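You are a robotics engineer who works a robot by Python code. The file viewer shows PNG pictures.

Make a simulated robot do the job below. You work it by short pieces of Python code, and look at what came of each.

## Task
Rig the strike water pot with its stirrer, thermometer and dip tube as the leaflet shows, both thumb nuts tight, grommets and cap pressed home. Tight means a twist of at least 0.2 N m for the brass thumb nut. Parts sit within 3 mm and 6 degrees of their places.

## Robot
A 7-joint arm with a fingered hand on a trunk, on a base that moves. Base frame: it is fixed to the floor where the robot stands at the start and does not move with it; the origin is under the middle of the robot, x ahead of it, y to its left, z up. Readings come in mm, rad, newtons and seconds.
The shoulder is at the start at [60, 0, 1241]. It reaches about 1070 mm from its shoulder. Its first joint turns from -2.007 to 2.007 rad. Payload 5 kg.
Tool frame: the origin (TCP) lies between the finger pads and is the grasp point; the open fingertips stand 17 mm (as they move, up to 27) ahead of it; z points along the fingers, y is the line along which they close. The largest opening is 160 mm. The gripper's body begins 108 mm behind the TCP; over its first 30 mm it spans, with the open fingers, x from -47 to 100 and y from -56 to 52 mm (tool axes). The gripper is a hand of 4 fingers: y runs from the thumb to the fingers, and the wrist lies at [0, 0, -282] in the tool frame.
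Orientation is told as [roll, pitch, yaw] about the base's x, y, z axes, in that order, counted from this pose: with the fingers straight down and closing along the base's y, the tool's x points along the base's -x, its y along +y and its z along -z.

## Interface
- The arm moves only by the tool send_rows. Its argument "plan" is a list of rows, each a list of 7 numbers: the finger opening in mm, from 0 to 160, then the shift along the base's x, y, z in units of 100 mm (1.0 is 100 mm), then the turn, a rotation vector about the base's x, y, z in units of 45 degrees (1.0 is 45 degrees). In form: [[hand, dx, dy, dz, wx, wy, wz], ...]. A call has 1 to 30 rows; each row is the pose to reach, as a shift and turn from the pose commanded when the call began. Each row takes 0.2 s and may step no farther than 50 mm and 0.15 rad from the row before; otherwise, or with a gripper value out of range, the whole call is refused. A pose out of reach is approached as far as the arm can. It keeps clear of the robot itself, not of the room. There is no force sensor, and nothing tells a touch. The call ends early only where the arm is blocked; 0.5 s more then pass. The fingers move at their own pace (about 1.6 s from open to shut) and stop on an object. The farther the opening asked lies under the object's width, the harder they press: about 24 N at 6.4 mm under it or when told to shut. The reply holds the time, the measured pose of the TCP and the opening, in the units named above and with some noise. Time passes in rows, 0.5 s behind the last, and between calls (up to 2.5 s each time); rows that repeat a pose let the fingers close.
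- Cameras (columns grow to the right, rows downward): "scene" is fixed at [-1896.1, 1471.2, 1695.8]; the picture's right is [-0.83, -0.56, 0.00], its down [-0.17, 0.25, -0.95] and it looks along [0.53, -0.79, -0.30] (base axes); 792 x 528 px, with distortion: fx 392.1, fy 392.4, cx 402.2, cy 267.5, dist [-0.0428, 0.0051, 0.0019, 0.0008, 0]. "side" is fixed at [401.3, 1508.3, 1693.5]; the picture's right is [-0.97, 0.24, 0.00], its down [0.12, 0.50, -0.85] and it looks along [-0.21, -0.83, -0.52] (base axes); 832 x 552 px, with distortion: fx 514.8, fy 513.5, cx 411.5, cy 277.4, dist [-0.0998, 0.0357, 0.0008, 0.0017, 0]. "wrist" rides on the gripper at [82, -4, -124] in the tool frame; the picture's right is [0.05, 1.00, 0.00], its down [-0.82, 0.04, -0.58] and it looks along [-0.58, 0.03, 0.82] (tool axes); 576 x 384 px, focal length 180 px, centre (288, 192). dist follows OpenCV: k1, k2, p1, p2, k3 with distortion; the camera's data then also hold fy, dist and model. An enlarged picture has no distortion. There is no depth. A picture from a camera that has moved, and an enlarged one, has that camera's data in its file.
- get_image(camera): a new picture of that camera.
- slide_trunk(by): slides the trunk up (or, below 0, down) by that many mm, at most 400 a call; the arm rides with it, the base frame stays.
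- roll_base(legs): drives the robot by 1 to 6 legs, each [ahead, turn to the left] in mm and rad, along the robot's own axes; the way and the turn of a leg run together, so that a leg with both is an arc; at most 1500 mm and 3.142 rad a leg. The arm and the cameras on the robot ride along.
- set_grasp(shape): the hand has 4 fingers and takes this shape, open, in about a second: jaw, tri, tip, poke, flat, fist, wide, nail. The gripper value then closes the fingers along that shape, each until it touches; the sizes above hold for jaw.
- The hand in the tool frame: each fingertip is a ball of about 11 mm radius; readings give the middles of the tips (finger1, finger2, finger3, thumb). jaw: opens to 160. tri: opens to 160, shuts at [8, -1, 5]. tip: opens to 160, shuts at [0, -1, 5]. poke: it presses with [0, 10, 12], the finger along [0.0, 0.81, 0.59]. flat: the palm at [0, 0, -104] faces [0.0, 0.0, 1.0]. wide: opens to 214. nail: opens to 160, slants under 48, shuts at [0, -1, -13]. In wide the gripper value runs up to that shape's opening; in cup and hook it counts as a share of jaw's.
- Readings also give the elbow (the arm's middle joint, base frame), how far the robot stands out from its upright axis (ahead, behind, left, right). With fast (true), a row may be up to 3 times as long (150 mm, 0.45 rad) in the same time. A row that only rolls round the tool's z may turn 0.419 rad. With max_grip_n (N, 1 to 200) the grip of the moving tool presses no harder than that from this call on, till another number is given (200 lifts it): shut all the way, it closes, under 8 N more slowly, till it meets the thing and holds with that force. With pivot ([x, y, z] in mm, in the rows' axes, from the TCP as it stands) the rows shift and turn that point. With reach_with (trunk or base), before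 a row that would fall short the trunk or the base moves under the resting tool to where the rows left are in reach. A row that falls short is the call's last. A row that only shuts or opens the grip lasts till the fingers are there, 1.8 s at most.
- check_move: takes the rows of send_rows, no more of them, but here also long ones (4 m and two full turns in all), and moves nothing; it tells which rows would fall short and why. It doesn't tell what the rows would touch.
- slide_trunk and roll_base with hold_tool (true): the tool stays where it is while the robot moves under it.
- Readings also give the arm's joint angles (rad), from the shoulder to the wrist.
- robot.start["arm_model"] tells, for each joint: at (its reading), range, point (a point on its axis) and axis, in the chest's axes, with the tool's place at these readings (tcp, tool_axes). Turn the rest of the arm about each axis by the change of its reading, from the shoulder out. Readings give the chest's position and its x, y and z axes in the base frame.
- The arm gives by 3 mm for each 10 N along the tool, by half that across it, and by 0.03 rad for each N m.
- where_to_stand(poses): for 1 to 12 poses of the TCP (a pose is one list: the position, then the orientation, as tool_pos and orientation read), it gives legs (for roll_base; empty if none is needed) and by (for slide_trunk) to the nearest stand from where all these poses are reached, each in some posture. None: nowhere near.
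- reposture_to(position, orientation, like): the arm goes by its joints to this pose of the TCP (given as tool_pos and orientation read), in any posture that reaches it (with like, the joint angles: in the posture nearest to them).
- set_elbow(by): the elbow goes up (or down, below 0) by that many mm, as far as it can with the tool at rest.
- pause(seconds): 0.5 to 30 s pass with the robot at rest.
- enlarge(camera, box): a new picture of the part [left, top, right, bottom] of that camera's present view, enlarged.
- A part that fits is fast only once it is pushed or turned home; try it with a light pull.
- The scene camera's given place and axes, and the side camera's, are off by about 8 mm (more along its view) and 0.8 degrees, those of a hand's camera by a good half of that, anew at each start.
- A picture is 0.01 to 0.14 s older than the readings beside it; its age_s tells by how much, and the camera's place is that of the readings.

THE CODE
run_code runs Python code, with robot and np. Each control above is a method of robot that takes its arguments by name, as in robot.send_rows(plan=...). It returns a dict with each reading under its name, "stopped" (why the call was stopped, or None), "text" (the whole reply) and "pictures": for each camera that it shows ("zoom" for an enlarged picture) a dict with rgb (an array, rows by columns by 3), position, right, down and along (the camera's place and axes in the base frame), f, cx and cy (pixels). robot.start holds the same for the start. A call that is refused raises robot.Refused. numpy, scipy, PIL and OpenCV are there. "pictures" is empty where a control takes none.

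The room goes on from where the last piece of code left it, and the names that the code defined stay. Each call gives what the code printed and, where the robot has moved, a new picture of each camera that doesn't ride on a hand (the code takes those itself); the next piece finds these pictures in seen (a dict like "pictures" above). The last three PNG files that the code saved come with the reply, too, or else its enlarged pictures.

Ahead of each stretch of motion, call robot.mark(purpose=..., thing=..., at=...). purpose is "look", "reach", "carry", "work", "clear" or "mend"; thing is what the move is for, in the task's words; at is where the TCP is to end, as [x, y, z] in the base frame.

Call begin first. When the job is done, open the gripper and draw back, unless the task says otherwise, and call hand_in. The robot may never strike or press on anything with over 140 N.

Request:
begin()

```text
The code runs in /workdir/runs/start0.
clock: 0.0
tool_pos: [493.3, -231.2, 1143.1]
orientation: [0.0, 0.001, -0.001]
width: 160.0
shape: jaw
fingertips: [[30.2, 90.3, 7.2], [0.2, 89.6, 7.4], [-29.7, 90.2, 7.0], [1.0, -92.7, 4.1]]
joint angles: [0.307, 0.269, -0.213, 1.878, -0.255, 1.175, -2.44]
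elbow: [190.6, -50.9, 1602.2]
trunk travel left (down, up): [-850.0, 140.0]
robot x, y, heading: [0.1, 0.9, 0.0]
stands out: [560.0, 302.0, 345.0, 345.0]
chest position: [1.4, 0.2, 1240.7]
chest axes: [[1.0, 0.0, 0.0], [0.0, 1.0, 0.0], [0.0, 0.0, 1.0]]
at 0 s; pictures: scene, side
```

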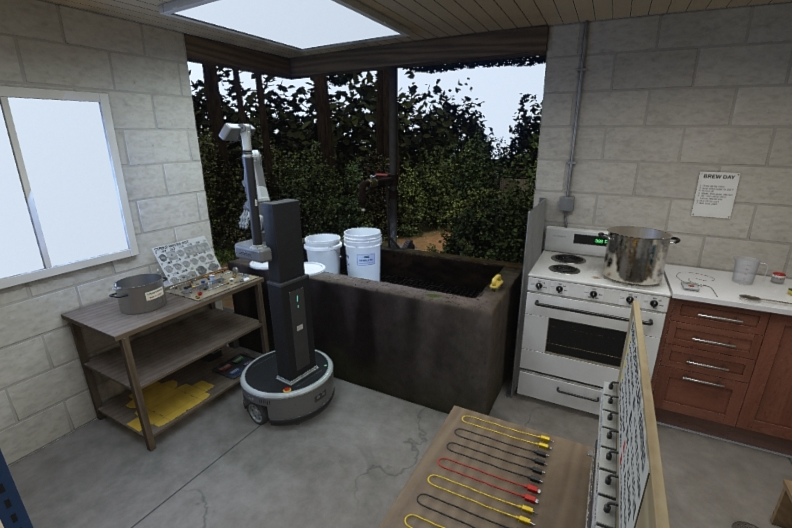

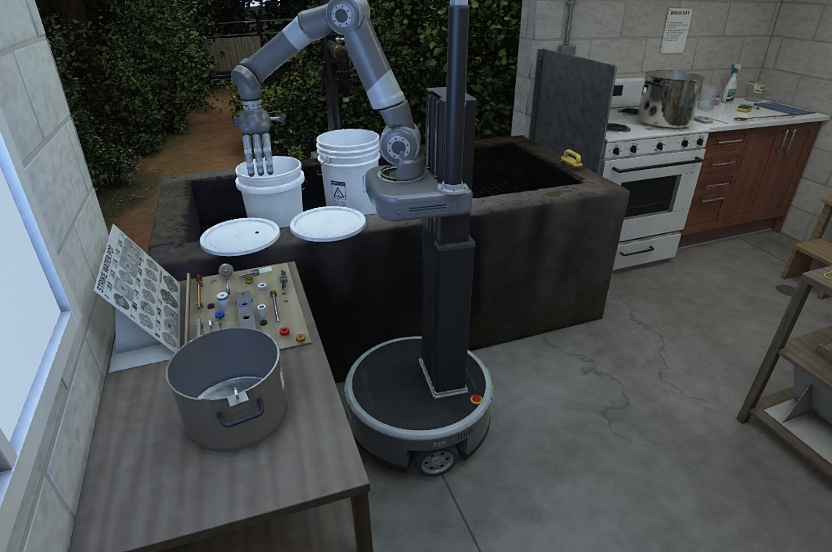

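```python
from PIL import Image
import json
print({k:v for k,v in robot.start.items() if k not in ('pictures',)})
def save(p,name):
    Image.fromarray(np.asarray(p['rgb']).astype(np.uint8)).save(name)
def enl(cam,box,name):
    r=robot.enlarge(camera=cam,box=box)
    p=r['pictures']['zoom']; save(p,name); print(name,p['rgb'].shape,{k:v for k,v in p.items() if k!='rgb'})
    return p
z1=enl('side',[85,215,225,365],'a.png')
z2=enl('side',[175,250,325,360],'b.png')
z3=enl('scene',[140,230,230,295],'c.png')
```

```text
{'stopped': None, 'text': 'clock: 0.0\ntool_pos: [493.3, -231.2, 1143.1]\norientation: [0.0, 0.001, -0.001]\nwidth: 160.0\nshape: jaw\nfingertips: [[30.2, 90.3, 7.2], [0.2, 89.6, 7.4], [-29.7, 90.2, 7.0], [1.0, -92.7, 4.1]]\njoint angles: [0.307, 0.269, -0.213, 1.878, -0.255, 1.175, -2.44]\nelbow: [190.6, -50.9, 1602.2]\ntrunk travel left (down, up): [-850.0, 140.0]\nrobot x, y, heading: [0.1, 0.9, 0.0]\nstands out: [560.0, 302.0, 345.0, 345.0]\nchest position: [1.4, 0.2, 1240.7]\nchest axes: [[1.0, 0.0, 0.0], [0.0, 1.0, 0.0], [0.0, 0.0, 1.0]]', 'clock': 0.0, 'tool_pos': [493.3, -231.2, 1143.1], 'orientation': [0.0, 0.001, -0.001], 'width': 160.0, 'shape': 'jaw', 'fingertips': [[30.2, 90.3, 7.2], [0.2, 89.6, 7.4], [-29.7, 90.2, 7.0], [1.0, -92.7, 4.1]], 'joint angles': [0.307, 0.269, -0.213, 1.878, -0.255, 1.175, -2.44], 'elbow': [190.6, -50.9, 1602.2], 'trunk travel left (down, up)': [-850.0, 140.0], 'robot x, y, heading': [0.1, 0.9, 0.0], 'stands out': [560.0, 302.0, 345.0, 345.0], 'chest position': [1.4, 0.2, 1240.7], 'chest axes': [[1.0, 0.0, 0.0], [0.0, 1.0, 0.0], [0.0, 0.0, 1.0]], 'arm_model': {'at': [0.30665, 0.26948, -0.21293, 1.87832, -0.25464, 1.17426, -2.43997], 'range': [[-1.95477, 1.95477], [-0.31416, 2.70526], [-2.56563, 2.56563], [0.03491, 2.56563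], [-2.86234, 2.86234], [-2.86234, 2.86234], [-3.00197, 3.00197]], 'point': [[59.9, 0.0, -99.9], [59.9, 0.0, 0.1], [89.4, -9.3, 111.9], [191.1, -50.3, 362.7], [301.0, -114.3, 328.0], [493.1, -231.6, 183.7], [493.1, -231.6, 113.7]], 'axis': [[0.0, 0.0, -1.0], [0.3018, 0.9534, 0.0], [0.2538, -0.0803, 0.9639], [0.4892, 0.8703, -0.0563], [0.7184, -0.4388, -0.5398], [0.6615, 0.5587, -0.5003], [-0.0001, -0.0002, -1.0]], 'slides': [False, False, False, False, False, False, False], 'tcp': [493.1, -231.7, -98.0], 'tool_axes': [[-1.0, 0.0002, 0.0001], [0.0002, 1.0, -0.0002], [-0.0001, -0.0002, -1.0]]}}
a.png (550, 832, 3) {'position': array([ 401.3, 1508.3, 1693.5]), 'right': array([-0.9707,  0.2404,  0.    ]), 'down': array([ 0.125 ,  0.5046, -0.8543]), 'along': array([-0.2054, -0.8292, -0.5198]), 'f': 1807.6, 'cx': 1346.5, 'cy': 229.4, 'age_s': 0.065}
b.png (550, 832, 3) {'position': array([ 401.3, 1508.3, 1693.5]), 'right': array([-0.9707,  0.2404,  0.    ]), 'down': array([ 0.125 ,  0.5046, -0.8543]), 'along': array([-0.2054, -0.8292, -0.5198]), 'f': 2508.8, 'cx': 1218.5, 'cy': 137.4, 'age_s': 0.065}
c.png (524, 792, 3) {'position': array([-1896.1,  1471.2,  1695.8]), 'right': array([-0.8278, -0.561 ,  0.    ]), 'down': array([-0.1711,  0.2524, -0.9524]), 'along': array([ 0.5343, -0.7884, -0.3049]), 'f': 3097.8, 'cx': 2140.5, 'cy': 305.3, 'age_s': 0.059}
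at 0 s; pictures: a.png, b.png, c.png
```

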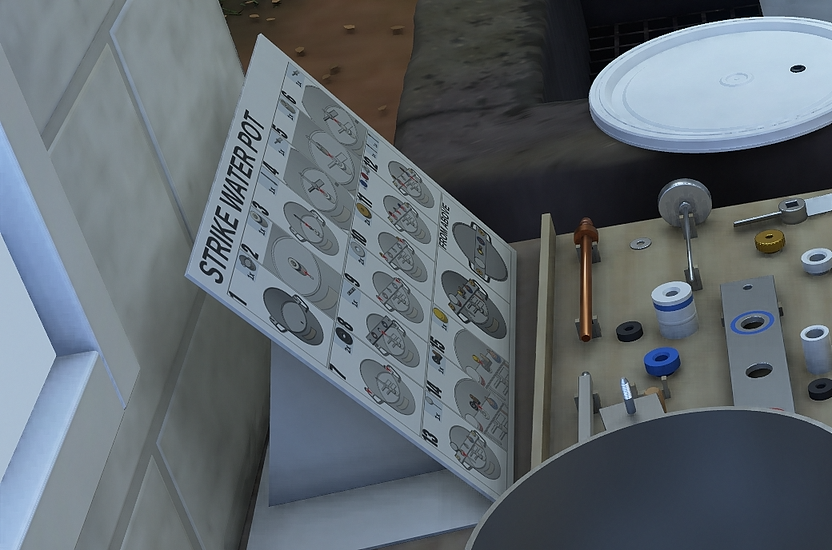

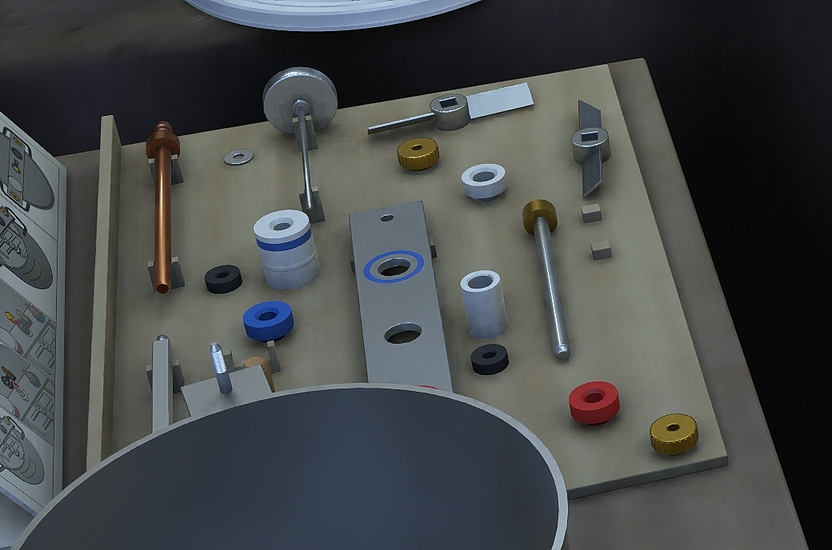

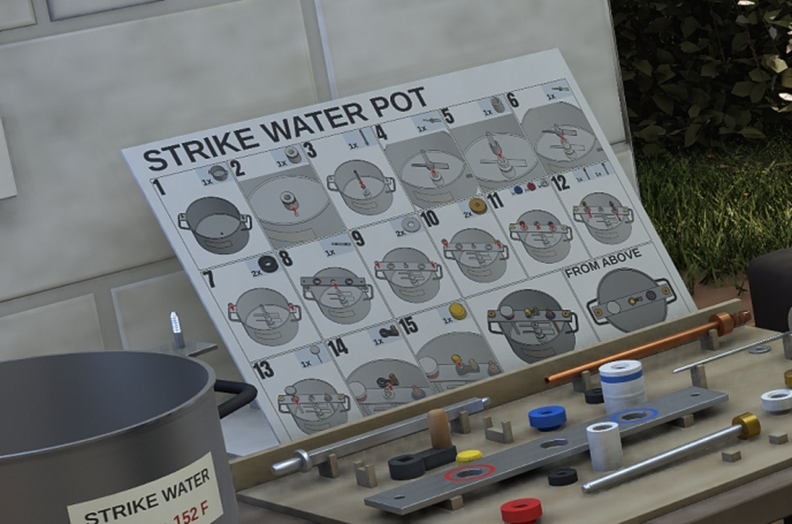

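```python
z4=enl('side',[160,315,300,455],'a.png')
z5=enl('scene',[155,265,265,315],'b.png')
z6=enl('scene',[100,265,185,322],'c.png')
```

```text
a.png (550, 832, 3) {'position': array([ 401.3, 1508.3, 1693.5]), 'right': array([-0.9707,  0.2404,  0.    ]), 'down': array([ 0.125 ,  0.5046, -0.8543]), 'along': array([-0.2054, -0.8292, -0.5198]), 'f': 1936.4, 'cx': 1117.3, 'cy': -142.5, 'age_s': 0.065}
b.png (524, 792, 3) {'position': array([-1896.1,  1471.2,  1695.8]), 'right': array([-0.8278, -0.561 ,  0.    ]), 'down': array([-0.1711,  0.2524, -0.9524]), 'along': array([ 0.5343, -0.7884, -0.3049]), 'f': 2729.4, 'cx': 1752.5, 'cy': 104.7, 'age_s': 0.059}
c.png (524, 792, 3) {'position': array([-1896.1,  1471.2,  1695.8]), 'right': array([-0.8278, -0.561 ,  0.    ]), 'down': array([-0.1711,  0.2524, -0.9524]), 'along': array([ 0.5343, -0.7884, -0.3049]), 'f': 3440.8, 'cx': 2725.1, 'cy': 31.9, 'age_s': 0.059}
at 0 s; pictures: a.png, b.png, c.png
```

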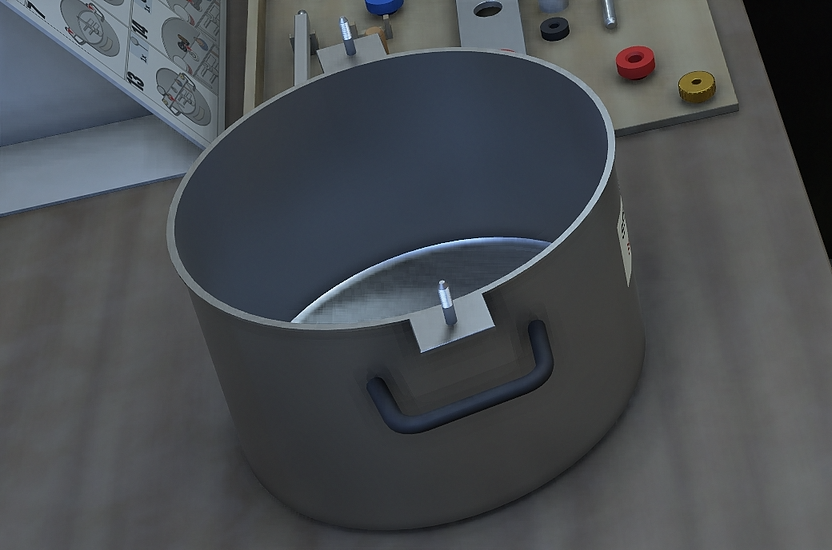

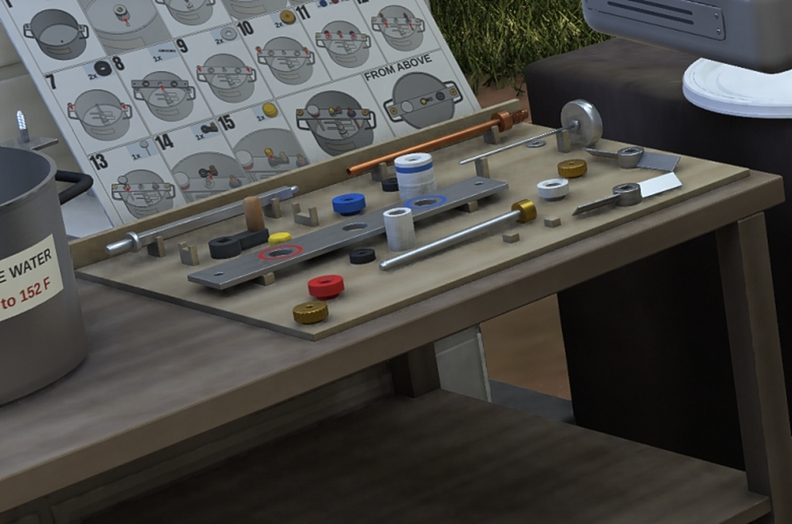

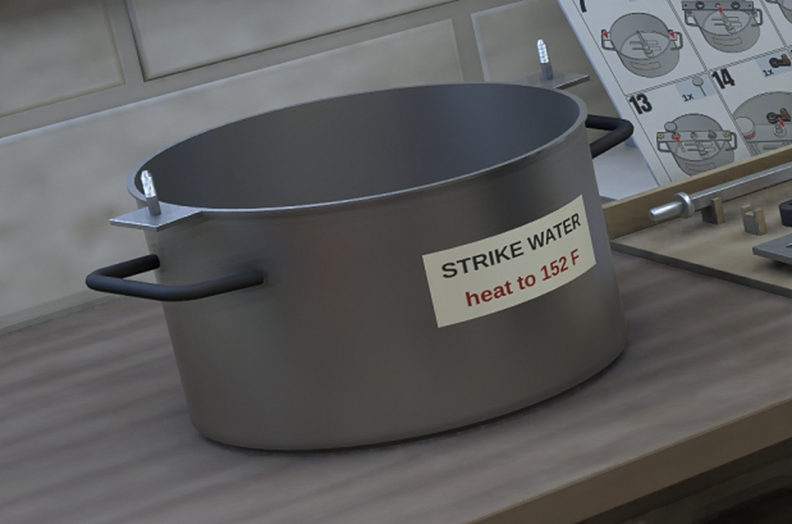

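```python
r=robot.get_image(camera='wrist'); p=r['pictures']['wrist']; save(p,'a.png'); print({k:v for k,v in p.items() if k!='rgb'}); print(r['text'])
```

```text
{'position': array([ 410.6, -233.9, 1267.3]), 'right': array([-4.980e-02,  9.988e-01, -6.000e-04]), 'down': array([0.8149, 0.0409, 0.5781]), 'along': array([ 0.5774,  0.0284, -0.816 ]), 'f': 180.2, 'cx': 288.0, 'cy': 192.0, 'age_s': 0.035}
taken
at 0 s; pictures: a.png
```

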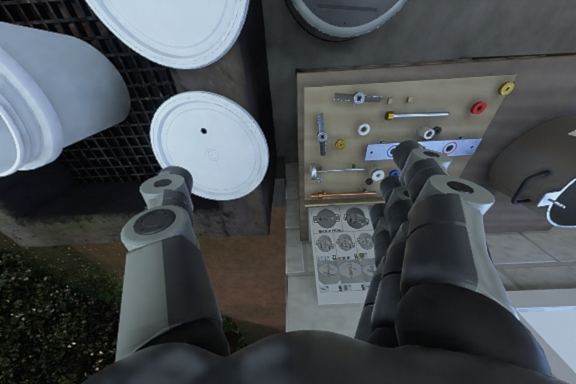

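```python
w1=enl('wrist',[295,70,435,210],'a.png')
w2=enl('wrist',[380,65,530,175],'b.png')
w3=enl('wrist',[295,200,395,310],'c.png')
```

```text
a.png (384, 576, 3) {'position': array([ 410.6, -233.9, 1267.3]), 'right': array([-4.980e-02,  9.988e-01, -6.000e-04]), 'down': array([0.8149, 0.0409, 0.5781]), 'along': array([ 0.5774,  0.0284, -0.816 ]), 'f': 494.3, 'cx': 76.8, 'cy': 334.6, 'age_s': 0.035}
b.png (384, 576, 3) {'position': array([ 410.6, -233.9, 1267.3]), 'right': array([-4.980e-02,  9.988e-01, -6.000e-04]), 'down': array([0.8149, 0.0409, 0.5781]), 'along': array([ 0.5774,  0.0284, -0.816 ]), 'f': 629.1, 'cx': -295.0, 'cy': 443.3, 'age_s': 0.035}
c.png (384, 576, 3) {'position': array([ 410.6, -233.9, 1267.3]), 'right': array([-4.980e-02,  9.988e-01, -6.000e-04]), 'down': array([0.8149, 0.0409, 0.5781]), 'along': array([ 0.5774,  0.0284, -0.816 ]), 'f': 629.1, 'cx': 89.0, 'cy': -27.9, 'age_s': 0.035}
at 0 s; pictures: a.png, b.png, c.png
```

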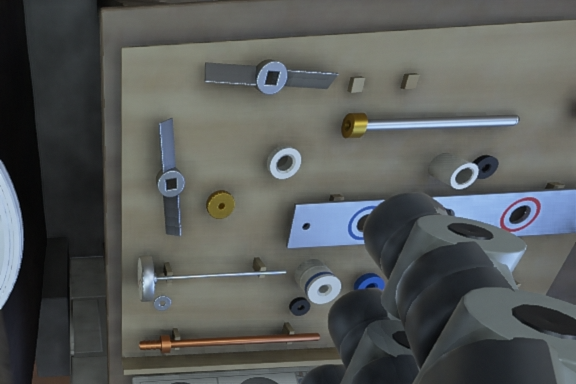

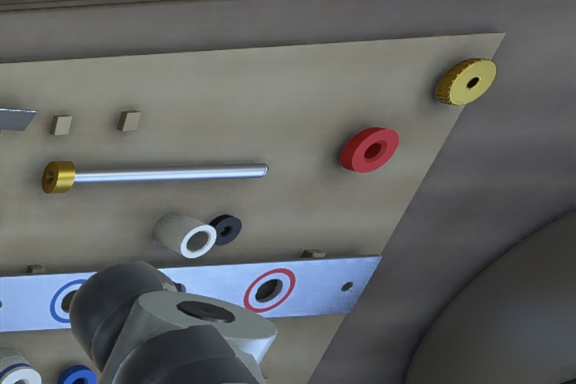

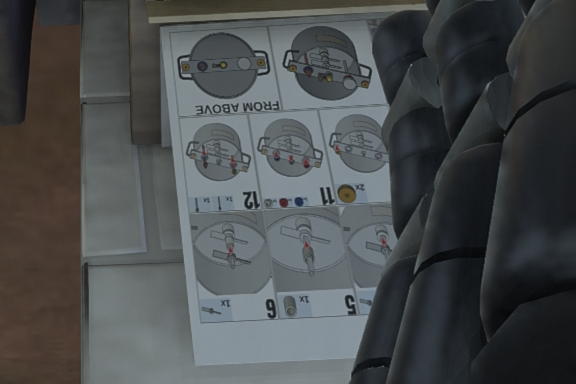

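```python
import cv2
z=enl('scene',[155,238,190,262],'a.png')
z=enl('scene',[180,236,215,260],'b.png')
z=enl('scene',[158,255,198,282],'c.png')
```

```text
a.png (524, 792, 3) {'position': array([-1896.1,  1471.2,  1695.8]), 'right': array([-0.8278, -0.561 ,  0.    ]), 'down': array([-0.1711,  0.2524, -0.9524]), 'along': array([ 0.5343, -0.7884, -0.3049]), 'f': 5727.2, 'cx': 3807.2, 'cy': 525.6, 'age_s': 0.059}
b.png (524, 792, 3) {'position': array([-1896.1,  1471.2,  1695.8]), 'right': array([-0.8278, -0.561 ,  0.    ]), 'down': array([-0.1711,  0.2524, -0.9524]), 'along': array([ 0.5343, -0.7884, -0.3049]), 'f': 5727.2, 'cx': 3426.6, 'cy': 553.7, 'age_s': 0.059}
c.png (524, 792, 3) {'position': array([-1896.1,  1471.2,  1695.8]), 'right': array([-0.8278, -0.561 ,  0.    ]), 'down': array([-0.1711,  0.2524, -0.9524]), 'along': array([ 0.5343, -0.7884, -0.3049]), 'f': 5727.2, 'cx': 3722.3, 'cy': 251.6, 'age_s': 0.059}
at 0 s; pictures: a.png, b.png, c.png
```

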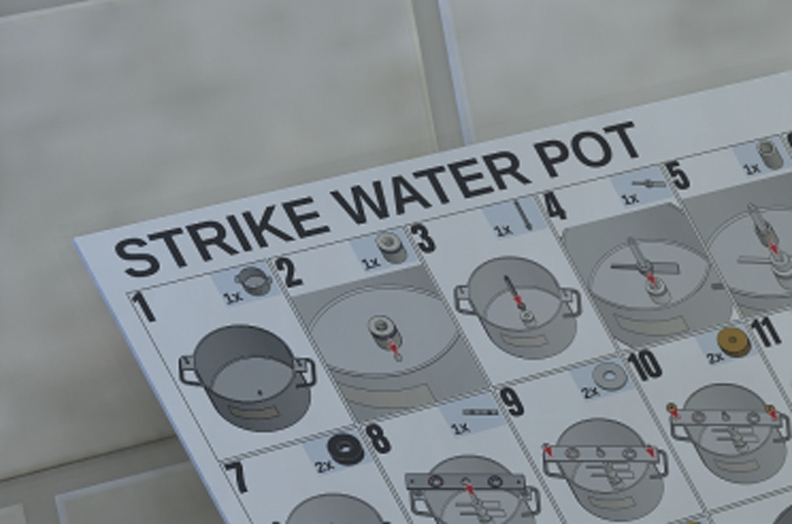

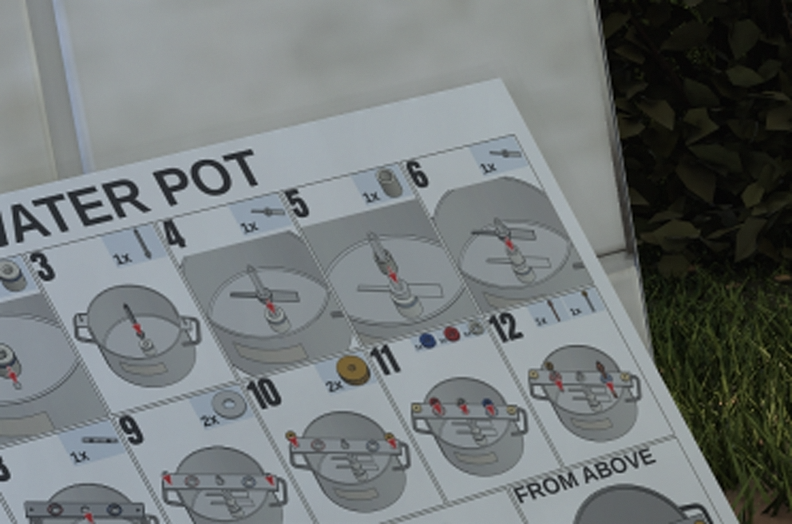

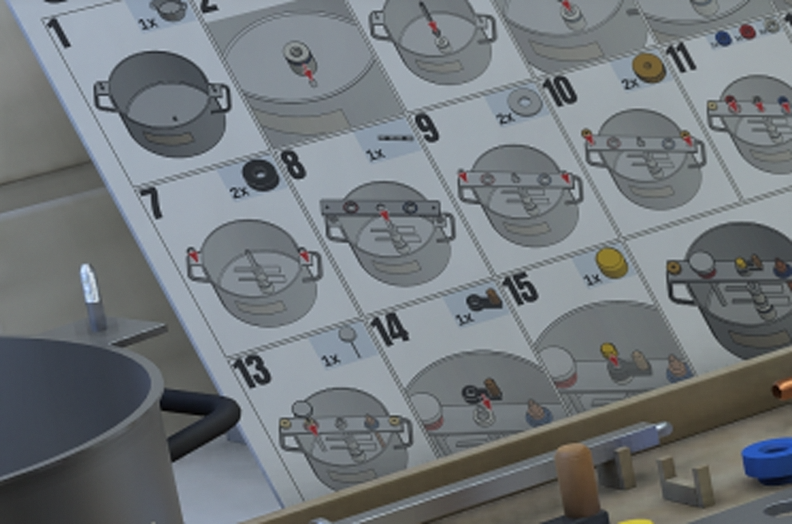

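```python
import time, os, pickle
from scipy.spatial.transform import Rotation as Rot
np.set_printoptions(precision=2,suppress=True,linewidth=160)
def Rcam(p): return np.array([p['right'],p['down'],p['along']],float)  # rows
def proj(p,X):
    X=np.asarray(X,float); c=(X-p['position'])@Rcam(p).T
    return np.stack([p['cx']+p['f']*c[...,0]/c[...,2],p['cy']+p['f']*c[...,1]/c[...,2]],-1)
def ray(p,u,v):
    d=np.array([(u-p['cx'])/p['f'],(v-p['cy'])/p['f'],1.0])@Rcam(p); return d/np.linalg.norm(d)
def onz(p,u,v,z):
    d=ray(p,u,v); o=np.asarray(p['position'],float); return o+d*(z-o[2])/d[2]
def tri(obs):
    A=np.zeros((3,3));b=np.zeros(3)
    for p,u,v in obs:
        d=ray(p,u,v);M=np.eye(3)-np.outer(d,d);A+=M;b+=M@p['position']
    X=np.linalg.solve(A,b)
    return X,[np.linalg.norm(np.cross(X-p['position'],ray(p,u,v))) for p,u,v in obs]
t=time.time()
r=robot.enlarge(camera='wrist',box=[300,80,396,144]); p=r['pictures']['zoom']; print(time.time()-t,{k:v for k,v in p.items() if k!='rgb'}, r.keys())
r=robot.enlarge(camera='wrist',box=[396,80,492,144]); p=r['pictures']['zoom']; print(time.time()-t,{k:v for k,v in p.items() if k!='rgb'})
r=robot.enlarge(camera='wrist',box=[240,160,336,224]); p=r['pictures']['zoom']; print(time.time()-t,{k:v for k,v in p.items() if k!='rgb'})
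print(r['text'])
print(os.listdir('.'))
# rough triangulation
print('red grommet',tri([(z2,595,392),(z5,326,281),(w2,374,149)]))
print('nut near',tri([(z2,673,427),(z5,310,307),(w2,472,82)]))
print('nut far',tri([(z2,418,148),(z5,572,163),(w1,222,206)]))
print('board corner',tri([(z2,727,457),(z5,314,336),(w2,505,33)]))
print('board corner2',tri([(z2,607,65),(z5,750,170),(w1,122,48)]))
print('stud far',tri([(z4,344,18),(z6,541,40)]))
print('stud near',tri([(z4,442,282),(z6,146,172)]))
```

```text
0.46292877197265625 {'position': array([ 410.6, -233.9, 1267.3]), 'right': array([-0.05,  1.  , -0.  ]), 'down': array([0.81, 0.04, 0.58]), 'along': array([ 0.58,  0.03, -0.82]), 'f': 1081.3, 'cx': -72.0, 'cy': 672.0, 'age_s': 0.035} dict_keys(['stopped', 'text', '6.00 times; it has an f, cx and cy of its own', 'pictures'])
0.8085901737213135 {'position': array([ 410.6, -233.9, 1267.3]), 'right': array([-0.05,  1.  , -0.  ]), 'down': array([0.81, 0.04, 0.58]), 'along': array([ 0.58,  0.03, -0.82]), 'f': 1081.3, 'cx': -648.0, 'cy': 672.0, 'age_s': 0.035}
1.1489856243133545 {'position': array([ 410.6, -233.9, 1267.3]), 'right': array([-0.05,  1.  , -0.  ]), 'down': array([0.81, 0.04, 0.58]), 'along': array([ 0.58,  0.03, -0.82]), 'f': 1081.3, 'cx': 288.0, 'cy': 192.0, 'age_s': 0.035}
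6.00 times; it has an f, cx and cy of its own
['now.json', '.link', '.new', 'a.png', '.mark', 'c.png', '.shown', 'printed.txt', 'pics', 'b.png']
red grommet (array([478.72, 263.21, 780.77]), [np.float64(10.434246613593741), np.float64(16.388656626837754), np.float64(12.852673631956216)])
nut near (array([434.95, 304.14, 778.26]), [np.float64(9.473001362787898), np.float64(15.38282771183067), np.float64(12.441919598404745)])
nut far (array([591.61, -62.67, 779.53]), [np.float64(8.586124099919932), np.float64(18.248887362650635), np.float64(13.735027289003126)])
board corner (array([406.2 , 319.91, 762.89]), [np.float64(9.241149557641226), np.float64(14.688864145452728), np.float64(11.646452598564158)])
board corner2 (array([ 458.88, -177.88,  766.43]), [np.float64(6.201338084557094), np.float64(18.30943326227615), np.float64(14.88697951755519)])
stud far (array([635.97, 435.45, 967.64]), [np.float64(7.128306823613891), np.float64(7.128306823614008)])
stud near (array([564.47, 698.16, 966.52]), [np.float64(9.833375027525884), np.float64(9.833375027525928)])
at 0 s; pictures: 015_zoom.png, 016_zoom.png, 017_zoom.png
```

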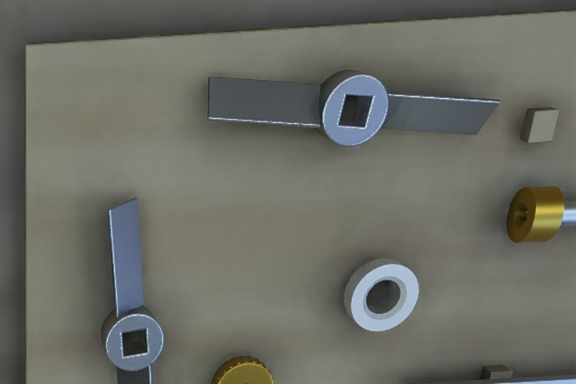

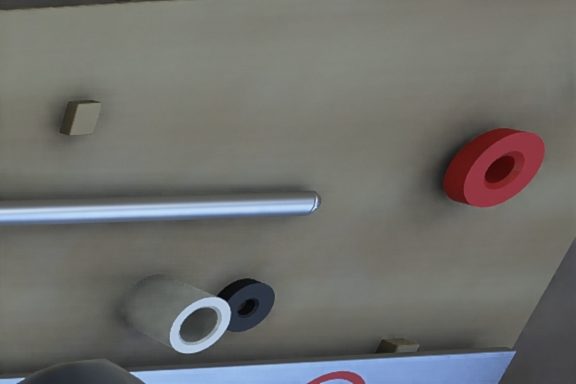

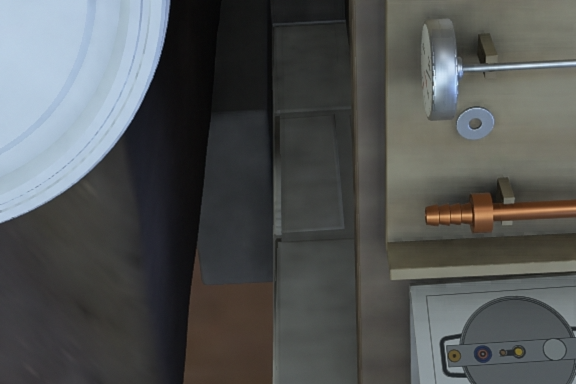

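```python
SZ={'wrist':(576,384),'side':(832,552),'scene':(792,528)}
def zoom(cam,box):
    return robot.enlarge(camera=cam,box=[float(b) for b in box])['pictures']['zoom']
def mosaic(box,k=6):
    # wrist only; returns a virtual pinhole picture
    l,t,r_,b=[int(round(v)) for v in box]
    tw,th=576//k,384//k
    l=max(l,0);t=max(t,0);r_=min(r_,576);b=min(b,384)
    out=np.zeros(((b-t)*k,(r_-l)*k,3),np.uint8); P=None
    for y in range(t,b,th):
        for x in range(l,r_,tw):
            x0=min(x,576-tw);y0=min(y,384-th)
            p=zoom('wrist',[x0,y0,x0+tw,y0+th]); im=np.asarray(p['rgb'])
            ox=int(round((288-l)*k-p['cx']));oy=int(round((192-t)*k-p['cy']))
            xa,ya=max(ox,0),max(oy,0);xb,yb=min(ox+576,out.shape[1]),min(oy+384,out.shape[0])
            out[ya:yb,xa:xb]=im[ya-oy:yb-oy,xa-ox:xb-ox]
            P=p
    q=dict(P);q['rgb']=out;q['cx']=(288-l)*k;q['cy']=(192-t)*k
    return q
def ortho(p,z,xr,yr,s=2.0):
    # top view: up = +x, left = +y
    H=int((xr[1]-xr[0])*s);W=int((yr[1]-yr[0])*s)
    jj,ii=np.meshgrid(np.arange(W),np.arange(H))
    X=np.stack([xr[1]-(ii+.5)/s,yr[1]-(jj+.5)/s,np.full(ii.shape,float(z))],-1)
    uv=proj(p,X).astype(np.float32)-0.5
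    return cv2.remap(np.asarray(p['rgb']),uv[...,0],uv[...,1],cv2.INTER_LINEAR)
def grid(im,xr,yr,s,step=50):
    im=im.copy()
    for x in range(int(np.ceil(xr[0]/step))*step,int(xr[1])+1,step):
        i=int((xr[1]-x)*s);cv2.line(im,(0,i),(12,i),(255,255,0),1);cv2.putText(im,str(x),(14,i+4),0,0.4,(255,255,0),1)
    for y in range(int(np.ceil(yr[0]/step))*step,int(yr[1])+1,step):
        j=int((yr[1]-y)*s);cv2.line(im,(j,0),(j,12),(255,255,0),1);cv2.putText(im,str(y),(j-12,24),0,0.4,(255,255,0),1)
    return im
def sv(im,name): Image.fromarray(im).save(name)
m0=mosaic([288,64,576,256])
sv(grid(ortho(m0,770,(380,820),(-220,380)),(380,820),(-220,380),2),'a.png')
s1=zoom('side',[178,256,316,348])
sv(grid(ortho(s1,770,(380,820),(-220,380)),(380,820),(-220,380),2),'b.png')
```

```text
at 0 s; pictures: a.png, b.png
```

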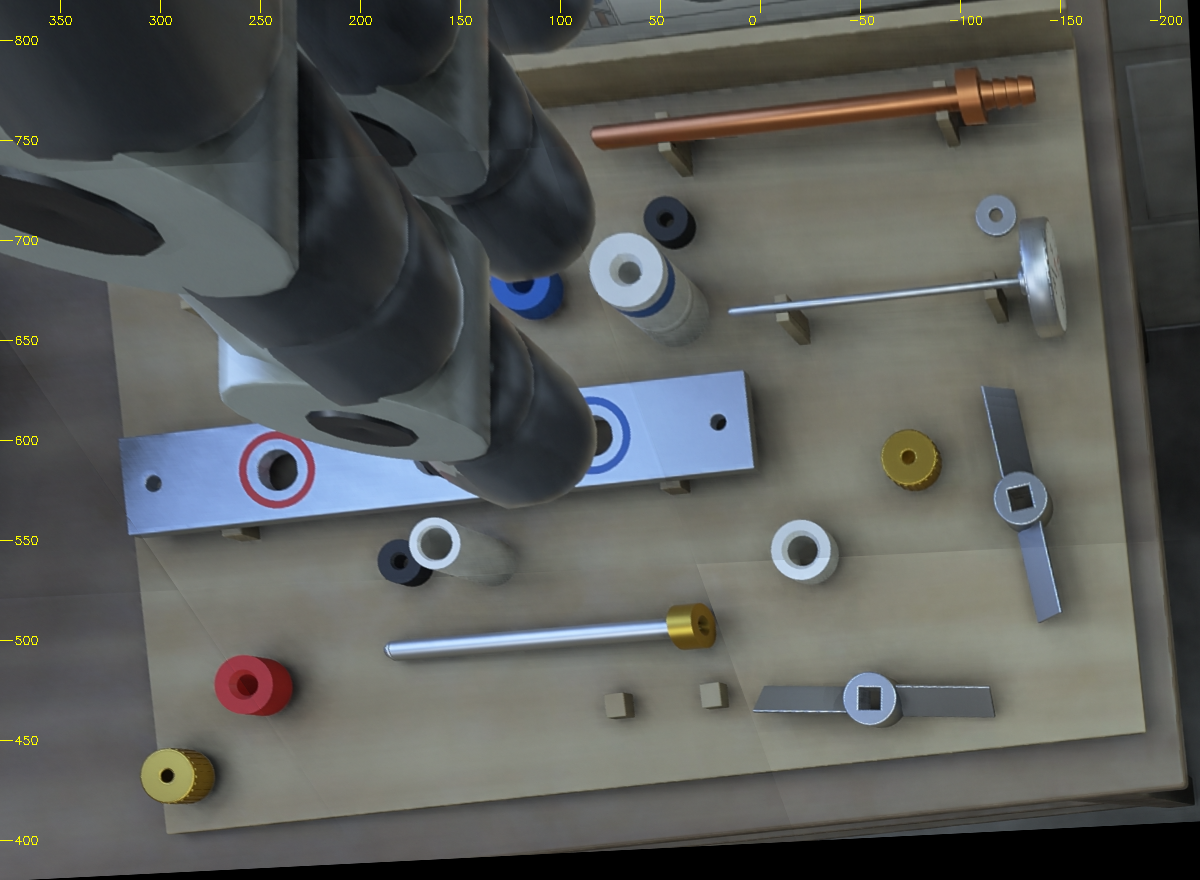

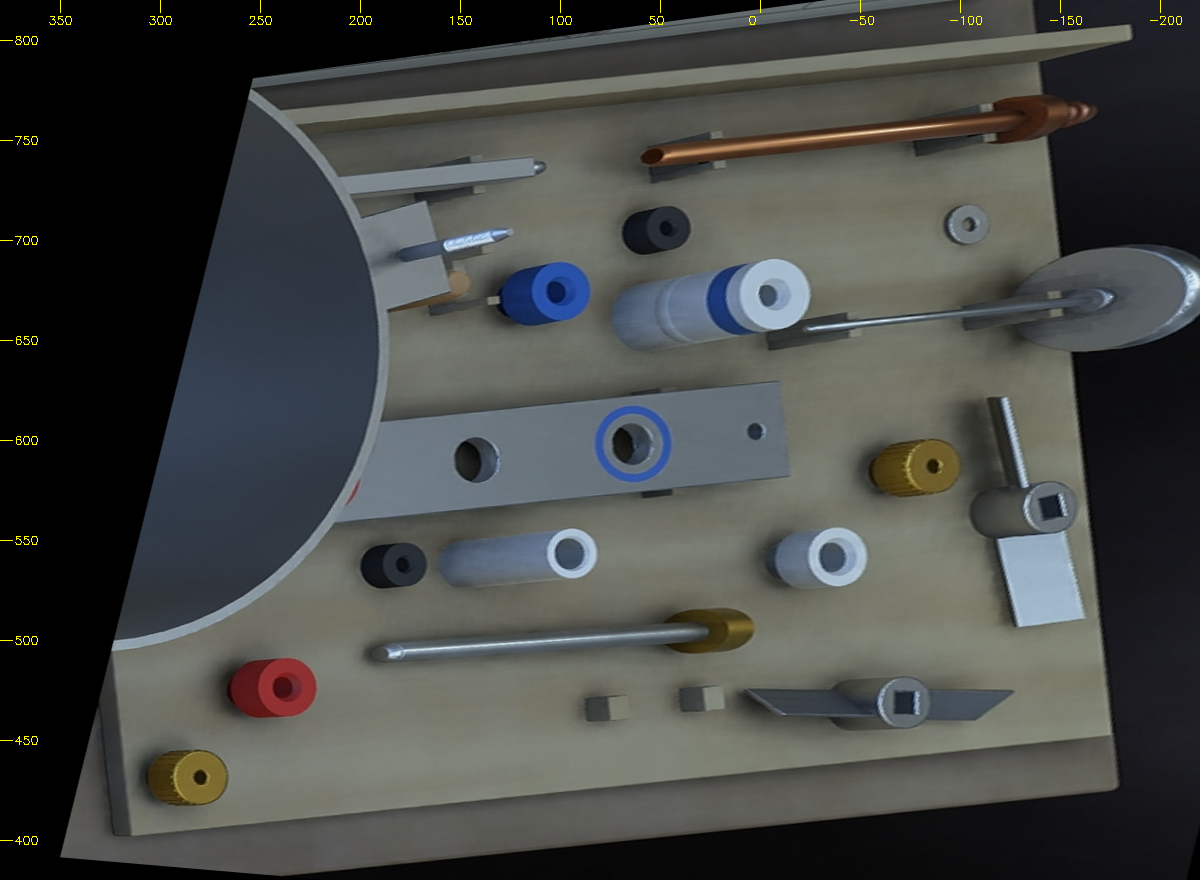

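```python
AM=robot.start['arm_model']
Q0=np.array(AM['at']);QR=np.array(AM['range']);PT=np.array(AM['point']);AX=np.array(AM['axis']);AX/=np.linalg.norm(AX,axis=1)[:,None]
T0=np.array(AM['tcp']);RT0=np.array(AM['tool_axes']).T
def rv(a,t):
    K=np.array([[0,-a[2],a[1]],[a[2],0,-a[0]],[-a[1],a[0],0]]);return np.eye(3)+np.sin(t)*K+(1-np.cos(t))*K@K
def fk(q,full=False):
    R=np.eye(3);t=np.zeros(3);P=[];A=[]
    for i in range(7):
        P.append(R@PT[i]+t);A.append(R@AX[i])
        Ri=rv(AX[i],q[i]-Q0[i]);t=R@(PT[i]-Ri@PT[i])+t;R=R@Ri
    p=R@T0+t;Rt=R@RT0
    return (p,Rt,np.array(P),np.array(A)) if full else (p,Rt)
RD=np.diag([-1.,1,-1])
def Rori(o): return Rot.from_euler('xyz',o).as_matrix()@RD
def oriR(R): return Rot.from_matrix(R@RD.T).as_euler('xyz')
def Rz(a): return rv([0,0,1],np.radians(a))
def Rx(a): return rv([1,0,0],np.radians(a))
def Ry(a): return rv([0,1,0],np.radians(a))
def ik(p,R,q,it=100,lim=True,q3=None):
    q=np.array(q,float)
    for k in range(it):
        pp,RR,P,A=fk(q,True)
        e=np.r_[(p-pp)/300,Rot.from_matrix(R@RR.T).as_rotvec()]
        J=np.vstack([np.cross(A,pp-P).T/300,A.T])
        if q3 is not None:
            J=np.vstack([J,np.eye(7)[2]]);e=np.r_[e,q3-q[2]]
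        if np.linalg.norm(e)<1e-4: return q,0
        dq=J.T@np.linalg.solve(J@J.T+1e-3*np.eye(len(e)),e)
        dq*=min(1,0.3/np.abs(dq).max());q=q+dq
        if lim:q=np.clip(q,QR[:,0],QR[:,1])
    return q,np.linalg.norm(e)
wrap=lambda q:(q+np.pi)%(2*np.pi)-np.pi
for br in (1,-1):
  print('branch',br)
  for nm,p_,R_ in [('down yaw0 near',[480,0,-400],RD),('down yaw0 far',[720,0,-400],RD),('down yaw0 high',[600,0,-200],RD),('down yaw90',[680,0,-400],Rz(90)@RD),
     ('horiz +x cam up',[600,0,-220],Ry(-90)@Rz(180)@RD),('horiz -y',[600,0,-220],Rx(-90)@Rz(90)@RD),('horiz -45',[600,0,-220],Rz(45)@Rx(-90)@Rz(90)@RD),('horiz +y',[600,0,-220],Rz(180)@Rx(-90)@Rz(90)@RD)]:
    best=None
    for s in range(12):
        q=Q0.copy();q[4:]=np.random.uniform(-3,3,3);q[5]=br*abs(q[5])*.6
        q,e=ik(np.array(p_,float),R_,q,lim=False,q3=0.0);q=wrap(q)
        if e<1e-3 and q[5]*br>0 and q[3]>0: best=q;break
    print(nm,best, R_[:,0],R_[:,2])
z=zoom('scene',[163,281,203,307]);save(z,'a.png');z7=z
z=zoom('side',[228,95,298,185]);save(z,'b.png')
```

```text
branch 1
down yaw0 near [-0.    0.75 -0.    2.16 -0.07  0.26 -1.64] [-1.  0.  0.] [ 0.  0. -1.]
down yaw0 far [ 0.    1.1   0.    1.29 -0.23  0.88 -1.8 ] [-1.  0.  0.] [ 0.  0. -1.]
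down yaw0 high [-0.    0.51 -0.    1.8  -0.26  0.97 -1.83] [-1.  0.  0.] [ 0.  0. -1.]
down yaw90 [ 0.    1.02  0.    1.47 -0.2   0.76  2.94] [-0. -1.  0.] [ 0.  0. -1.]
horiz +x cam up [-0.    1.03  0.    2.45  2.18  2.47 -2.53] [ 0. -0.  1.] [ 1.  0. -0.]
horiz -y [-0.48  1.21  0.    1.4  -1.97  2.27 -2.87] [-0. -0.  1.] [ 0. -1. -0.]
horiz -45 [-0.53  1.01 -0.    2.11 -2.44  1.9  -2.2 ] [-0. -0.  1.] [ 0.71 -0.71 -0.  ]
horiz +y [ 0.48  1.21  0.    1.4   0.33  2.27 -1.91] [0. 0. 1.] [ 0.  1. -0.]
branch -1
down yaw0 near [-0.    0.75  0.    2.16 -3.08 -0.26  1.64] [-1.  0.  0.] [ 0.  0. -1.]
down yaw0 far [-0.    1.1  -0.    1.29 -2.91 -0.88  1.8 ] [-1.  0.  0.] [ 0.  0. -1.]
down yaw0 high [-0.    0.51  0.    1.8  -2.88 -0.97  1.83] [-1.  0.  0.] [ 0.  0. -1.]
down yaw90 [ 0.    1.02 -0.    1.47 -2.94 -0.76  0.2 ] [-0. -1.  0.] [ 0.  0. -1.]
horiz +x cam up [ 0.    1.03  0.    2.45  0.96 -2.47  2.53] [ 0. -0.  1.] [ 1.  0. -0.]
horiz -y [-0.48  1.21 -0.    1.4   2.82 -2.27  1.91] [-0. -0.  1.] [ 0. -1. -0.]
horiz -45 [-0.53  1.01 -0.    2.11  1.93 -1.9   2.17] [-0. -0.  1.] [ 0.71 -0.71 -0.  ]
horiz +y [ 0.48  1.21  0.    1.4  -1.17 -2.27  2.87] [0. 0. 1.] [ 0.  1. -0.]
at 0 s; pictures: a.png, b.png
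```

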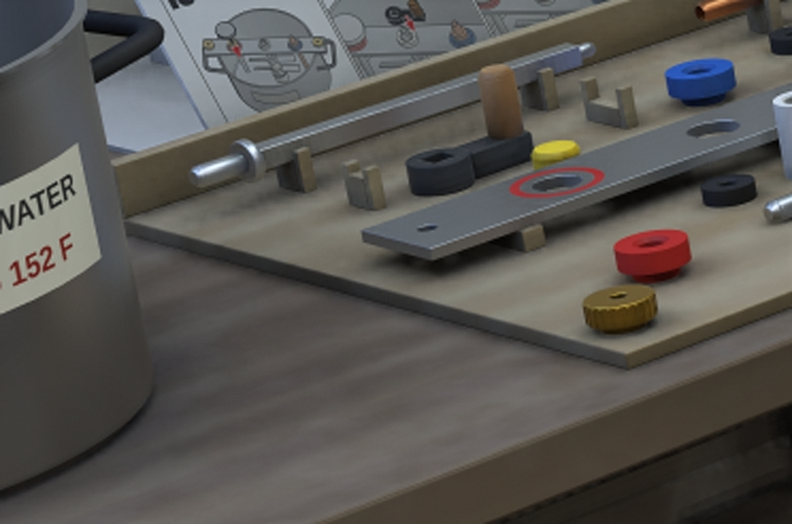

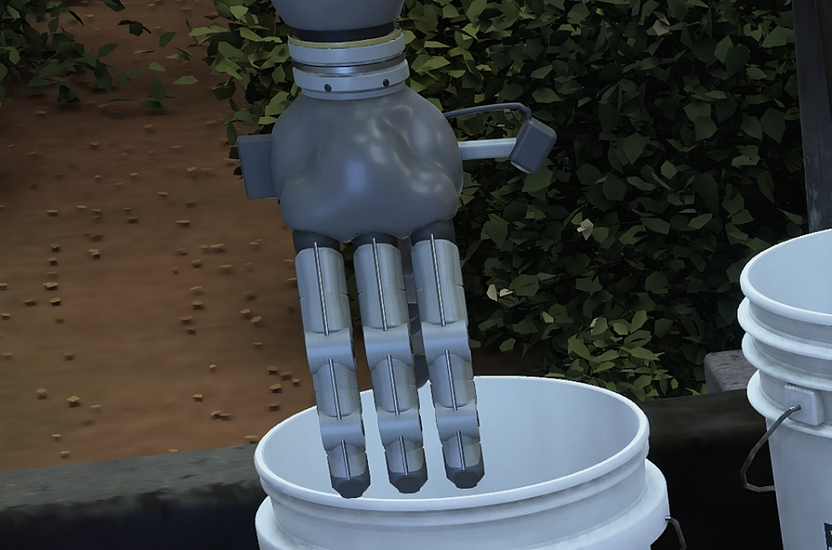

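```python
zs=zoom('side',[290,320,520,480]);save(zs,'a.png')
zc=zoom('scene',[55,270,345,460]);save(zc,'b.png')
def draw(p,curves,name,col=(0,255,0)):
    im=np.ascontiguousarray(np.asarray(p['rgb']).copy())
    for C in curves:
        uv=proj(p,np.asarray(C,float))
        if uv.ndim==1: cv2.drawMarker(im,tuple(int(round(v)) for v in uv),col,cv2.MARKER_CROSS,9,1)
        else: cv2.polylines(im,[np.round((uv-0.5)*16).astype(np.int32)],False,col,1,cv2.LINE_AA,4)
    if name: sv(im,name)
    return im
def circ(c,r,n=[0,0,1],k=64):
    n=np.array(n,float);n/=np.linalg.norm(n);a=np.cross(n,[1,0,0] if abs(n[0])<.9 else [0,1,0]);a/=np.linalg.norm(a);b=np.cross(n,a)
    t=np.linspace(0,2*np.pi,k+1);return np.asarray(c,float)+r*(np.outer(np.cos(t),a)+np.outer(np.sin(t),b))
cs=[circ([0,0,300],302),circ([0,0,0],345),[[428,-215,760],[330,720,760]],[[428,-215,0],[330,720,0]]]
draw(zs,cs,'a.png');draw(zc,cs,'b.png')
poses=[[770,-105,790,0,0,0],[712,-118,775,0,0,0],[433,297,780,0,0,0],[600,567,800,0,0,0],[564,698,960,0,0,0],[600,567,1050,0,0,0],[470,-55,780,0,0,0]]
print(robot.where_to_stand(poses=poses)['text'])
```

```text
legs: [[0.0, 0.785], [106.1, 0.0], [0.0, -0.262]]
by: -100.0
at 0 s; pictures: scene, side, a.png, b.png
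```

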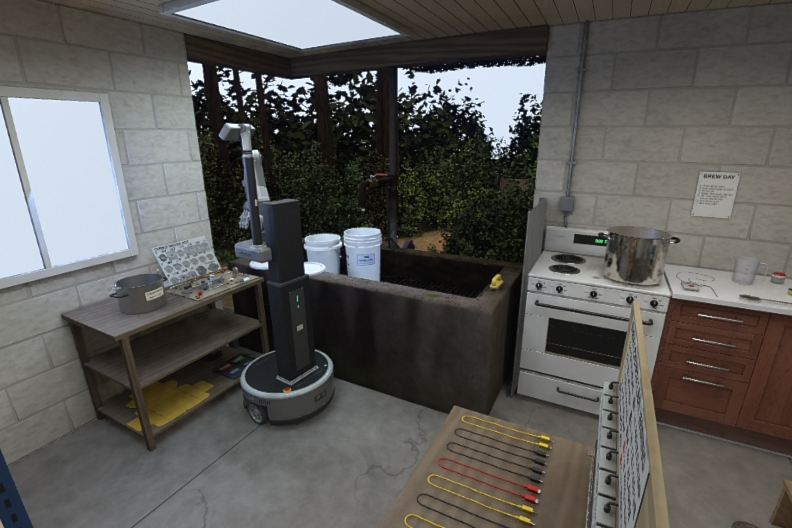

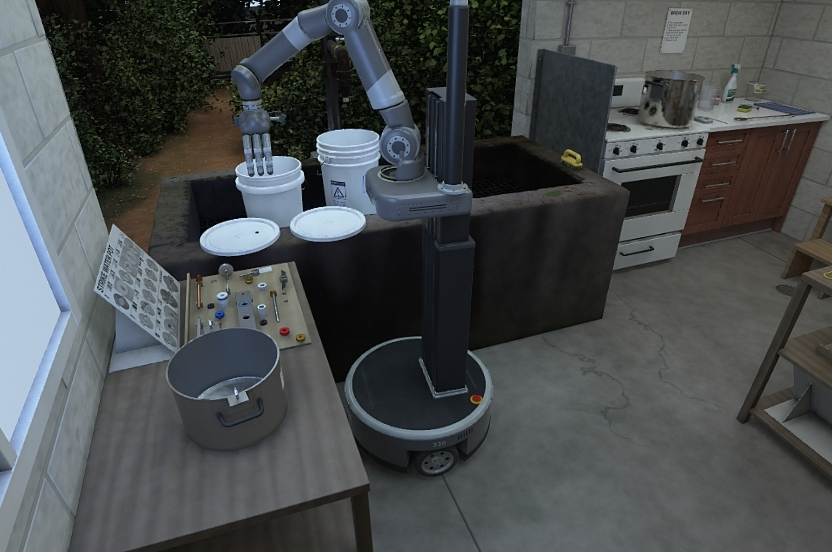

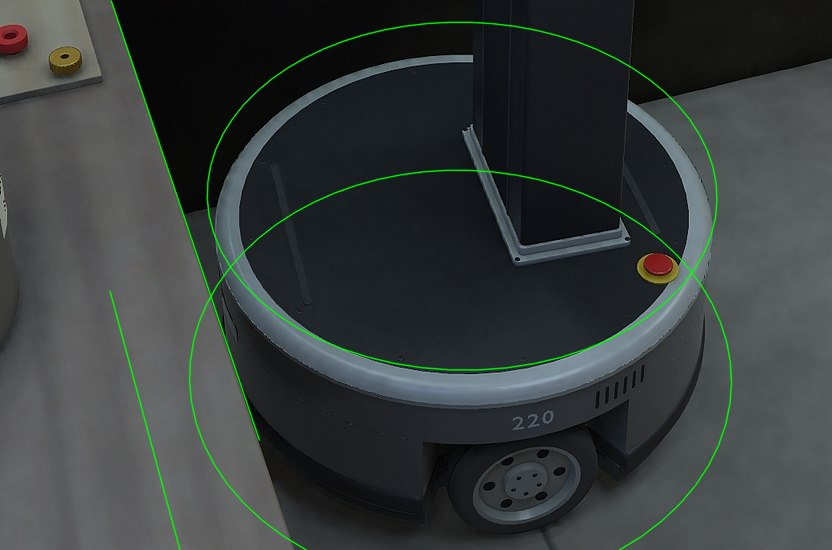

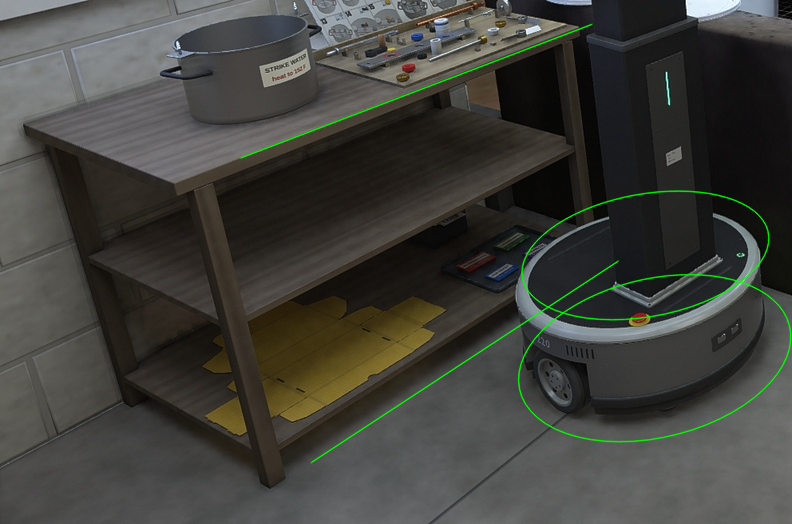

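```python
LOG=[]
def rd(r,show=True):
    global S
    S=r;LOG.append({k:v for k,v in r.items() if k not in('pictures','text')})
    if show: print('t',r['clock'],'pos',r['tool_pos'],'ori',r['orientation'],'w',r['width'],'q',r['joint angles'],'STOP' if r['stopped'] else '',r['stopped'] or '')
    return r
robot.mark(purpose='reach',thing='bottom bearing (stand between the parts board and the pot)',at=[573,110,1143])
r=rd(robot.roll_base(legs=[[0,1.39],[193,0]]));print(r['text'])
p=robot.get_image(camera='wrist')['pictures']['wrist'];save(p,'a.png');print({k:v for k,v in p.items() if k!='rgb'})
print(proj(p,[[600,567,770],[636,435,967],[564,698,967],[433,297,780]]))
```

```text
t 5.0 pos [356.4, 628.6, 1143.0] ori [0.002, -0.001, 1.379] w 160.0 q [0.307, 0.269, -0.213, 1.878, -0.257, 1.176, -2.44]  
clock: 5.0
tool_pos: [356.4, 628.6, 1143.0]
orientation: [0.002, -0.001, 1.379]
width: 160.0
shape: jaw
fingertips: [[29.7, 90.5, 6.6], [0.2, 90.2, 6.4], [-29.3, 90.0, 5.5], [1.0, -92.7, 4.1]]
joint angles: [0.307, 0.269, -0.213, 1.878, -0.257, 1.176, -2.44]
elbow: [124.5, 366.7, 1605.7]
trunk travel left (down, up): [-850.0, 140.0]
robot x, y, heading: [32.8, 190.3, 1.378]
stands out: [559.0, 302.0, 345.0, 345.0]
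chest position: [35.7, 188.1, 1240.2]
chest axes: [[0.1888, 0.982, 0.001], [-0.982, 0.1888, 0.0], [-0.0002, -0.0009, 1.0]]
{'position': array([ 345.1,  548.8, 1267.8]), 'right': array([-0.99,  0.14,  0.  ]), 'down': array([0.11, 0.81, 0.58]), 'along': array([ 0.08,  0.57, -0.82]), 'f': 180.2, 'cx': 288.0, 'cy': 192.0, 'age_s': 0.026}
[[ 184.86   91.6 ]
 [  19.1   -13.84]
 [ 186.39  177.49]
 [ 203.89 -135.33]]
at 5 s; pictures: scene, side, a.png
```

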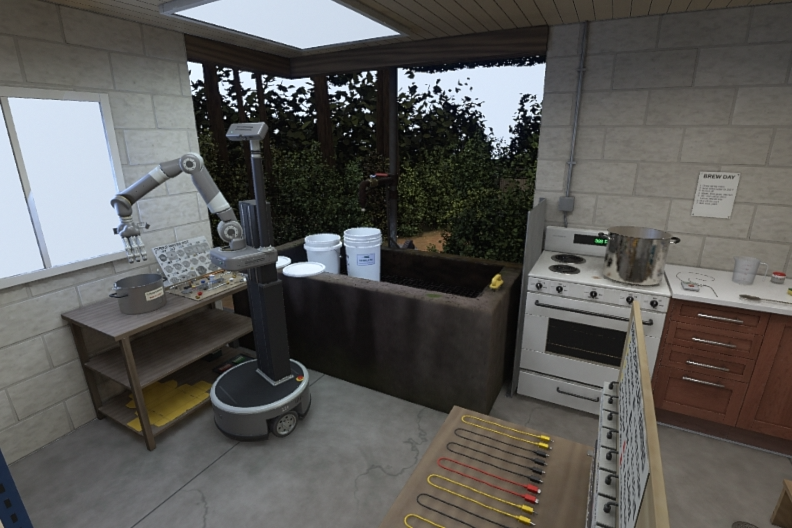

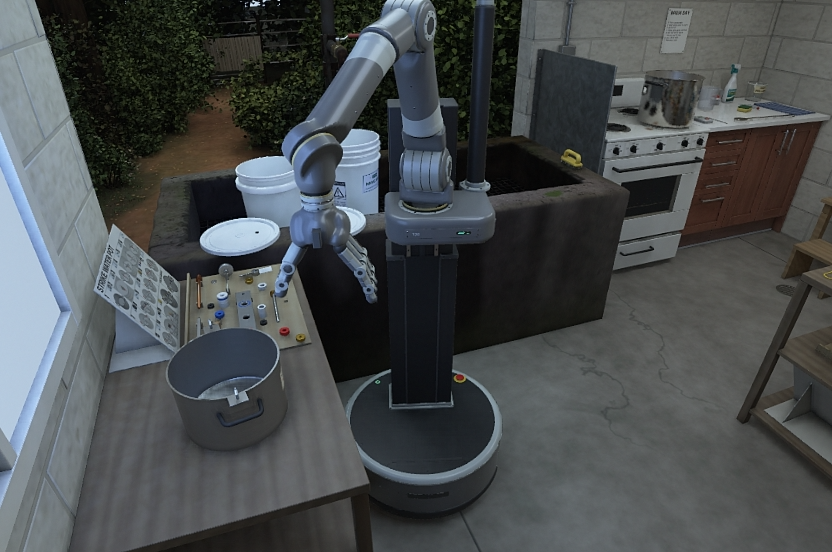

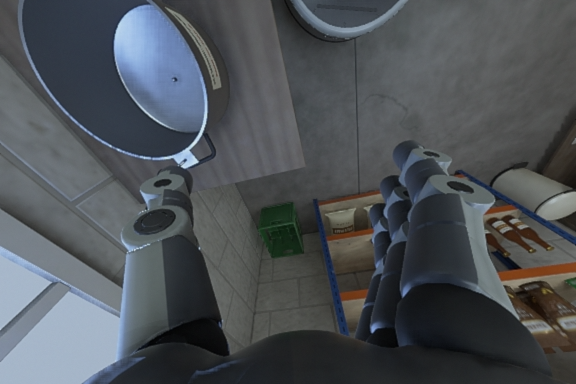

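```python
V={}
def shot(name,box,k=6):
    m=mosaic(box,k);m['S']=dict(LOG[-1]);V[name]=m;return m
m0['S']={k:v for k,v in robot.start.items() if k not in('pictures','text')};V['m0']=m0
m1=shot('m1',[96,0,288,192]);save(m1,'a.png')
r=rd(robot.roll_base(legs=[[0,-0.5]]))
p=robot.get_image(camera='wrist')['pictures']['wrist'];save(p,'b.png');print({k:v for k,v in p.items() if k!='rgb'})
def mount(p,S):
    R=Rori(S['orientation']);return (p['position']-np.array(S['tool_pos']))@R, Rcam(p)@R
print(mount(m0,m0['S']),mount(m1,m1['S']),mount(p,S),sep='\n')
```

```text
t 6.9 pos [529.9, 420.2, 1142.2] ori [0.002, 0.0, 0.877] w 160.0 q [0.307, 0.269, -0.213, 1.878, -0.255, 1.175, -2.442]  
{'position': array([ 481.4,  356.1, 1266.3]), 'right': array([-0.8,  0.6,  0. ]), 'down': array([0.49, 0.65, 0.58]), 'along': array([ 0.34,  0.46, -0.82]), 'f': 180.2, 'cx': 288.0, 'cy': 192.0, 'age_s': 0.016}
(array([  82.82,   -2.78, -124.12]), array([[ 0.05,  1.  ,  0.  ],
       [-0.81,  0.04, -0.58],
       [-0.58,  0.03,  0.82]]))
(array([  80.37,   -3.87, -124.89]), array([[ 0.05,  1.  ,  0.  ],
       [-0.82,  0.04, -0.58],
       [-0.58,  0.03,  0.82]]))
(array([  80.3 ,   -3.45, -124.11]), array([[ 0.05,  1.  ,  0.  ],
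       [-0.82,  0.04, -0.58],
       [-0.58,  0.03,  0.82]]))
at 7 s; pictures: scene, side, a.png, b.png
```

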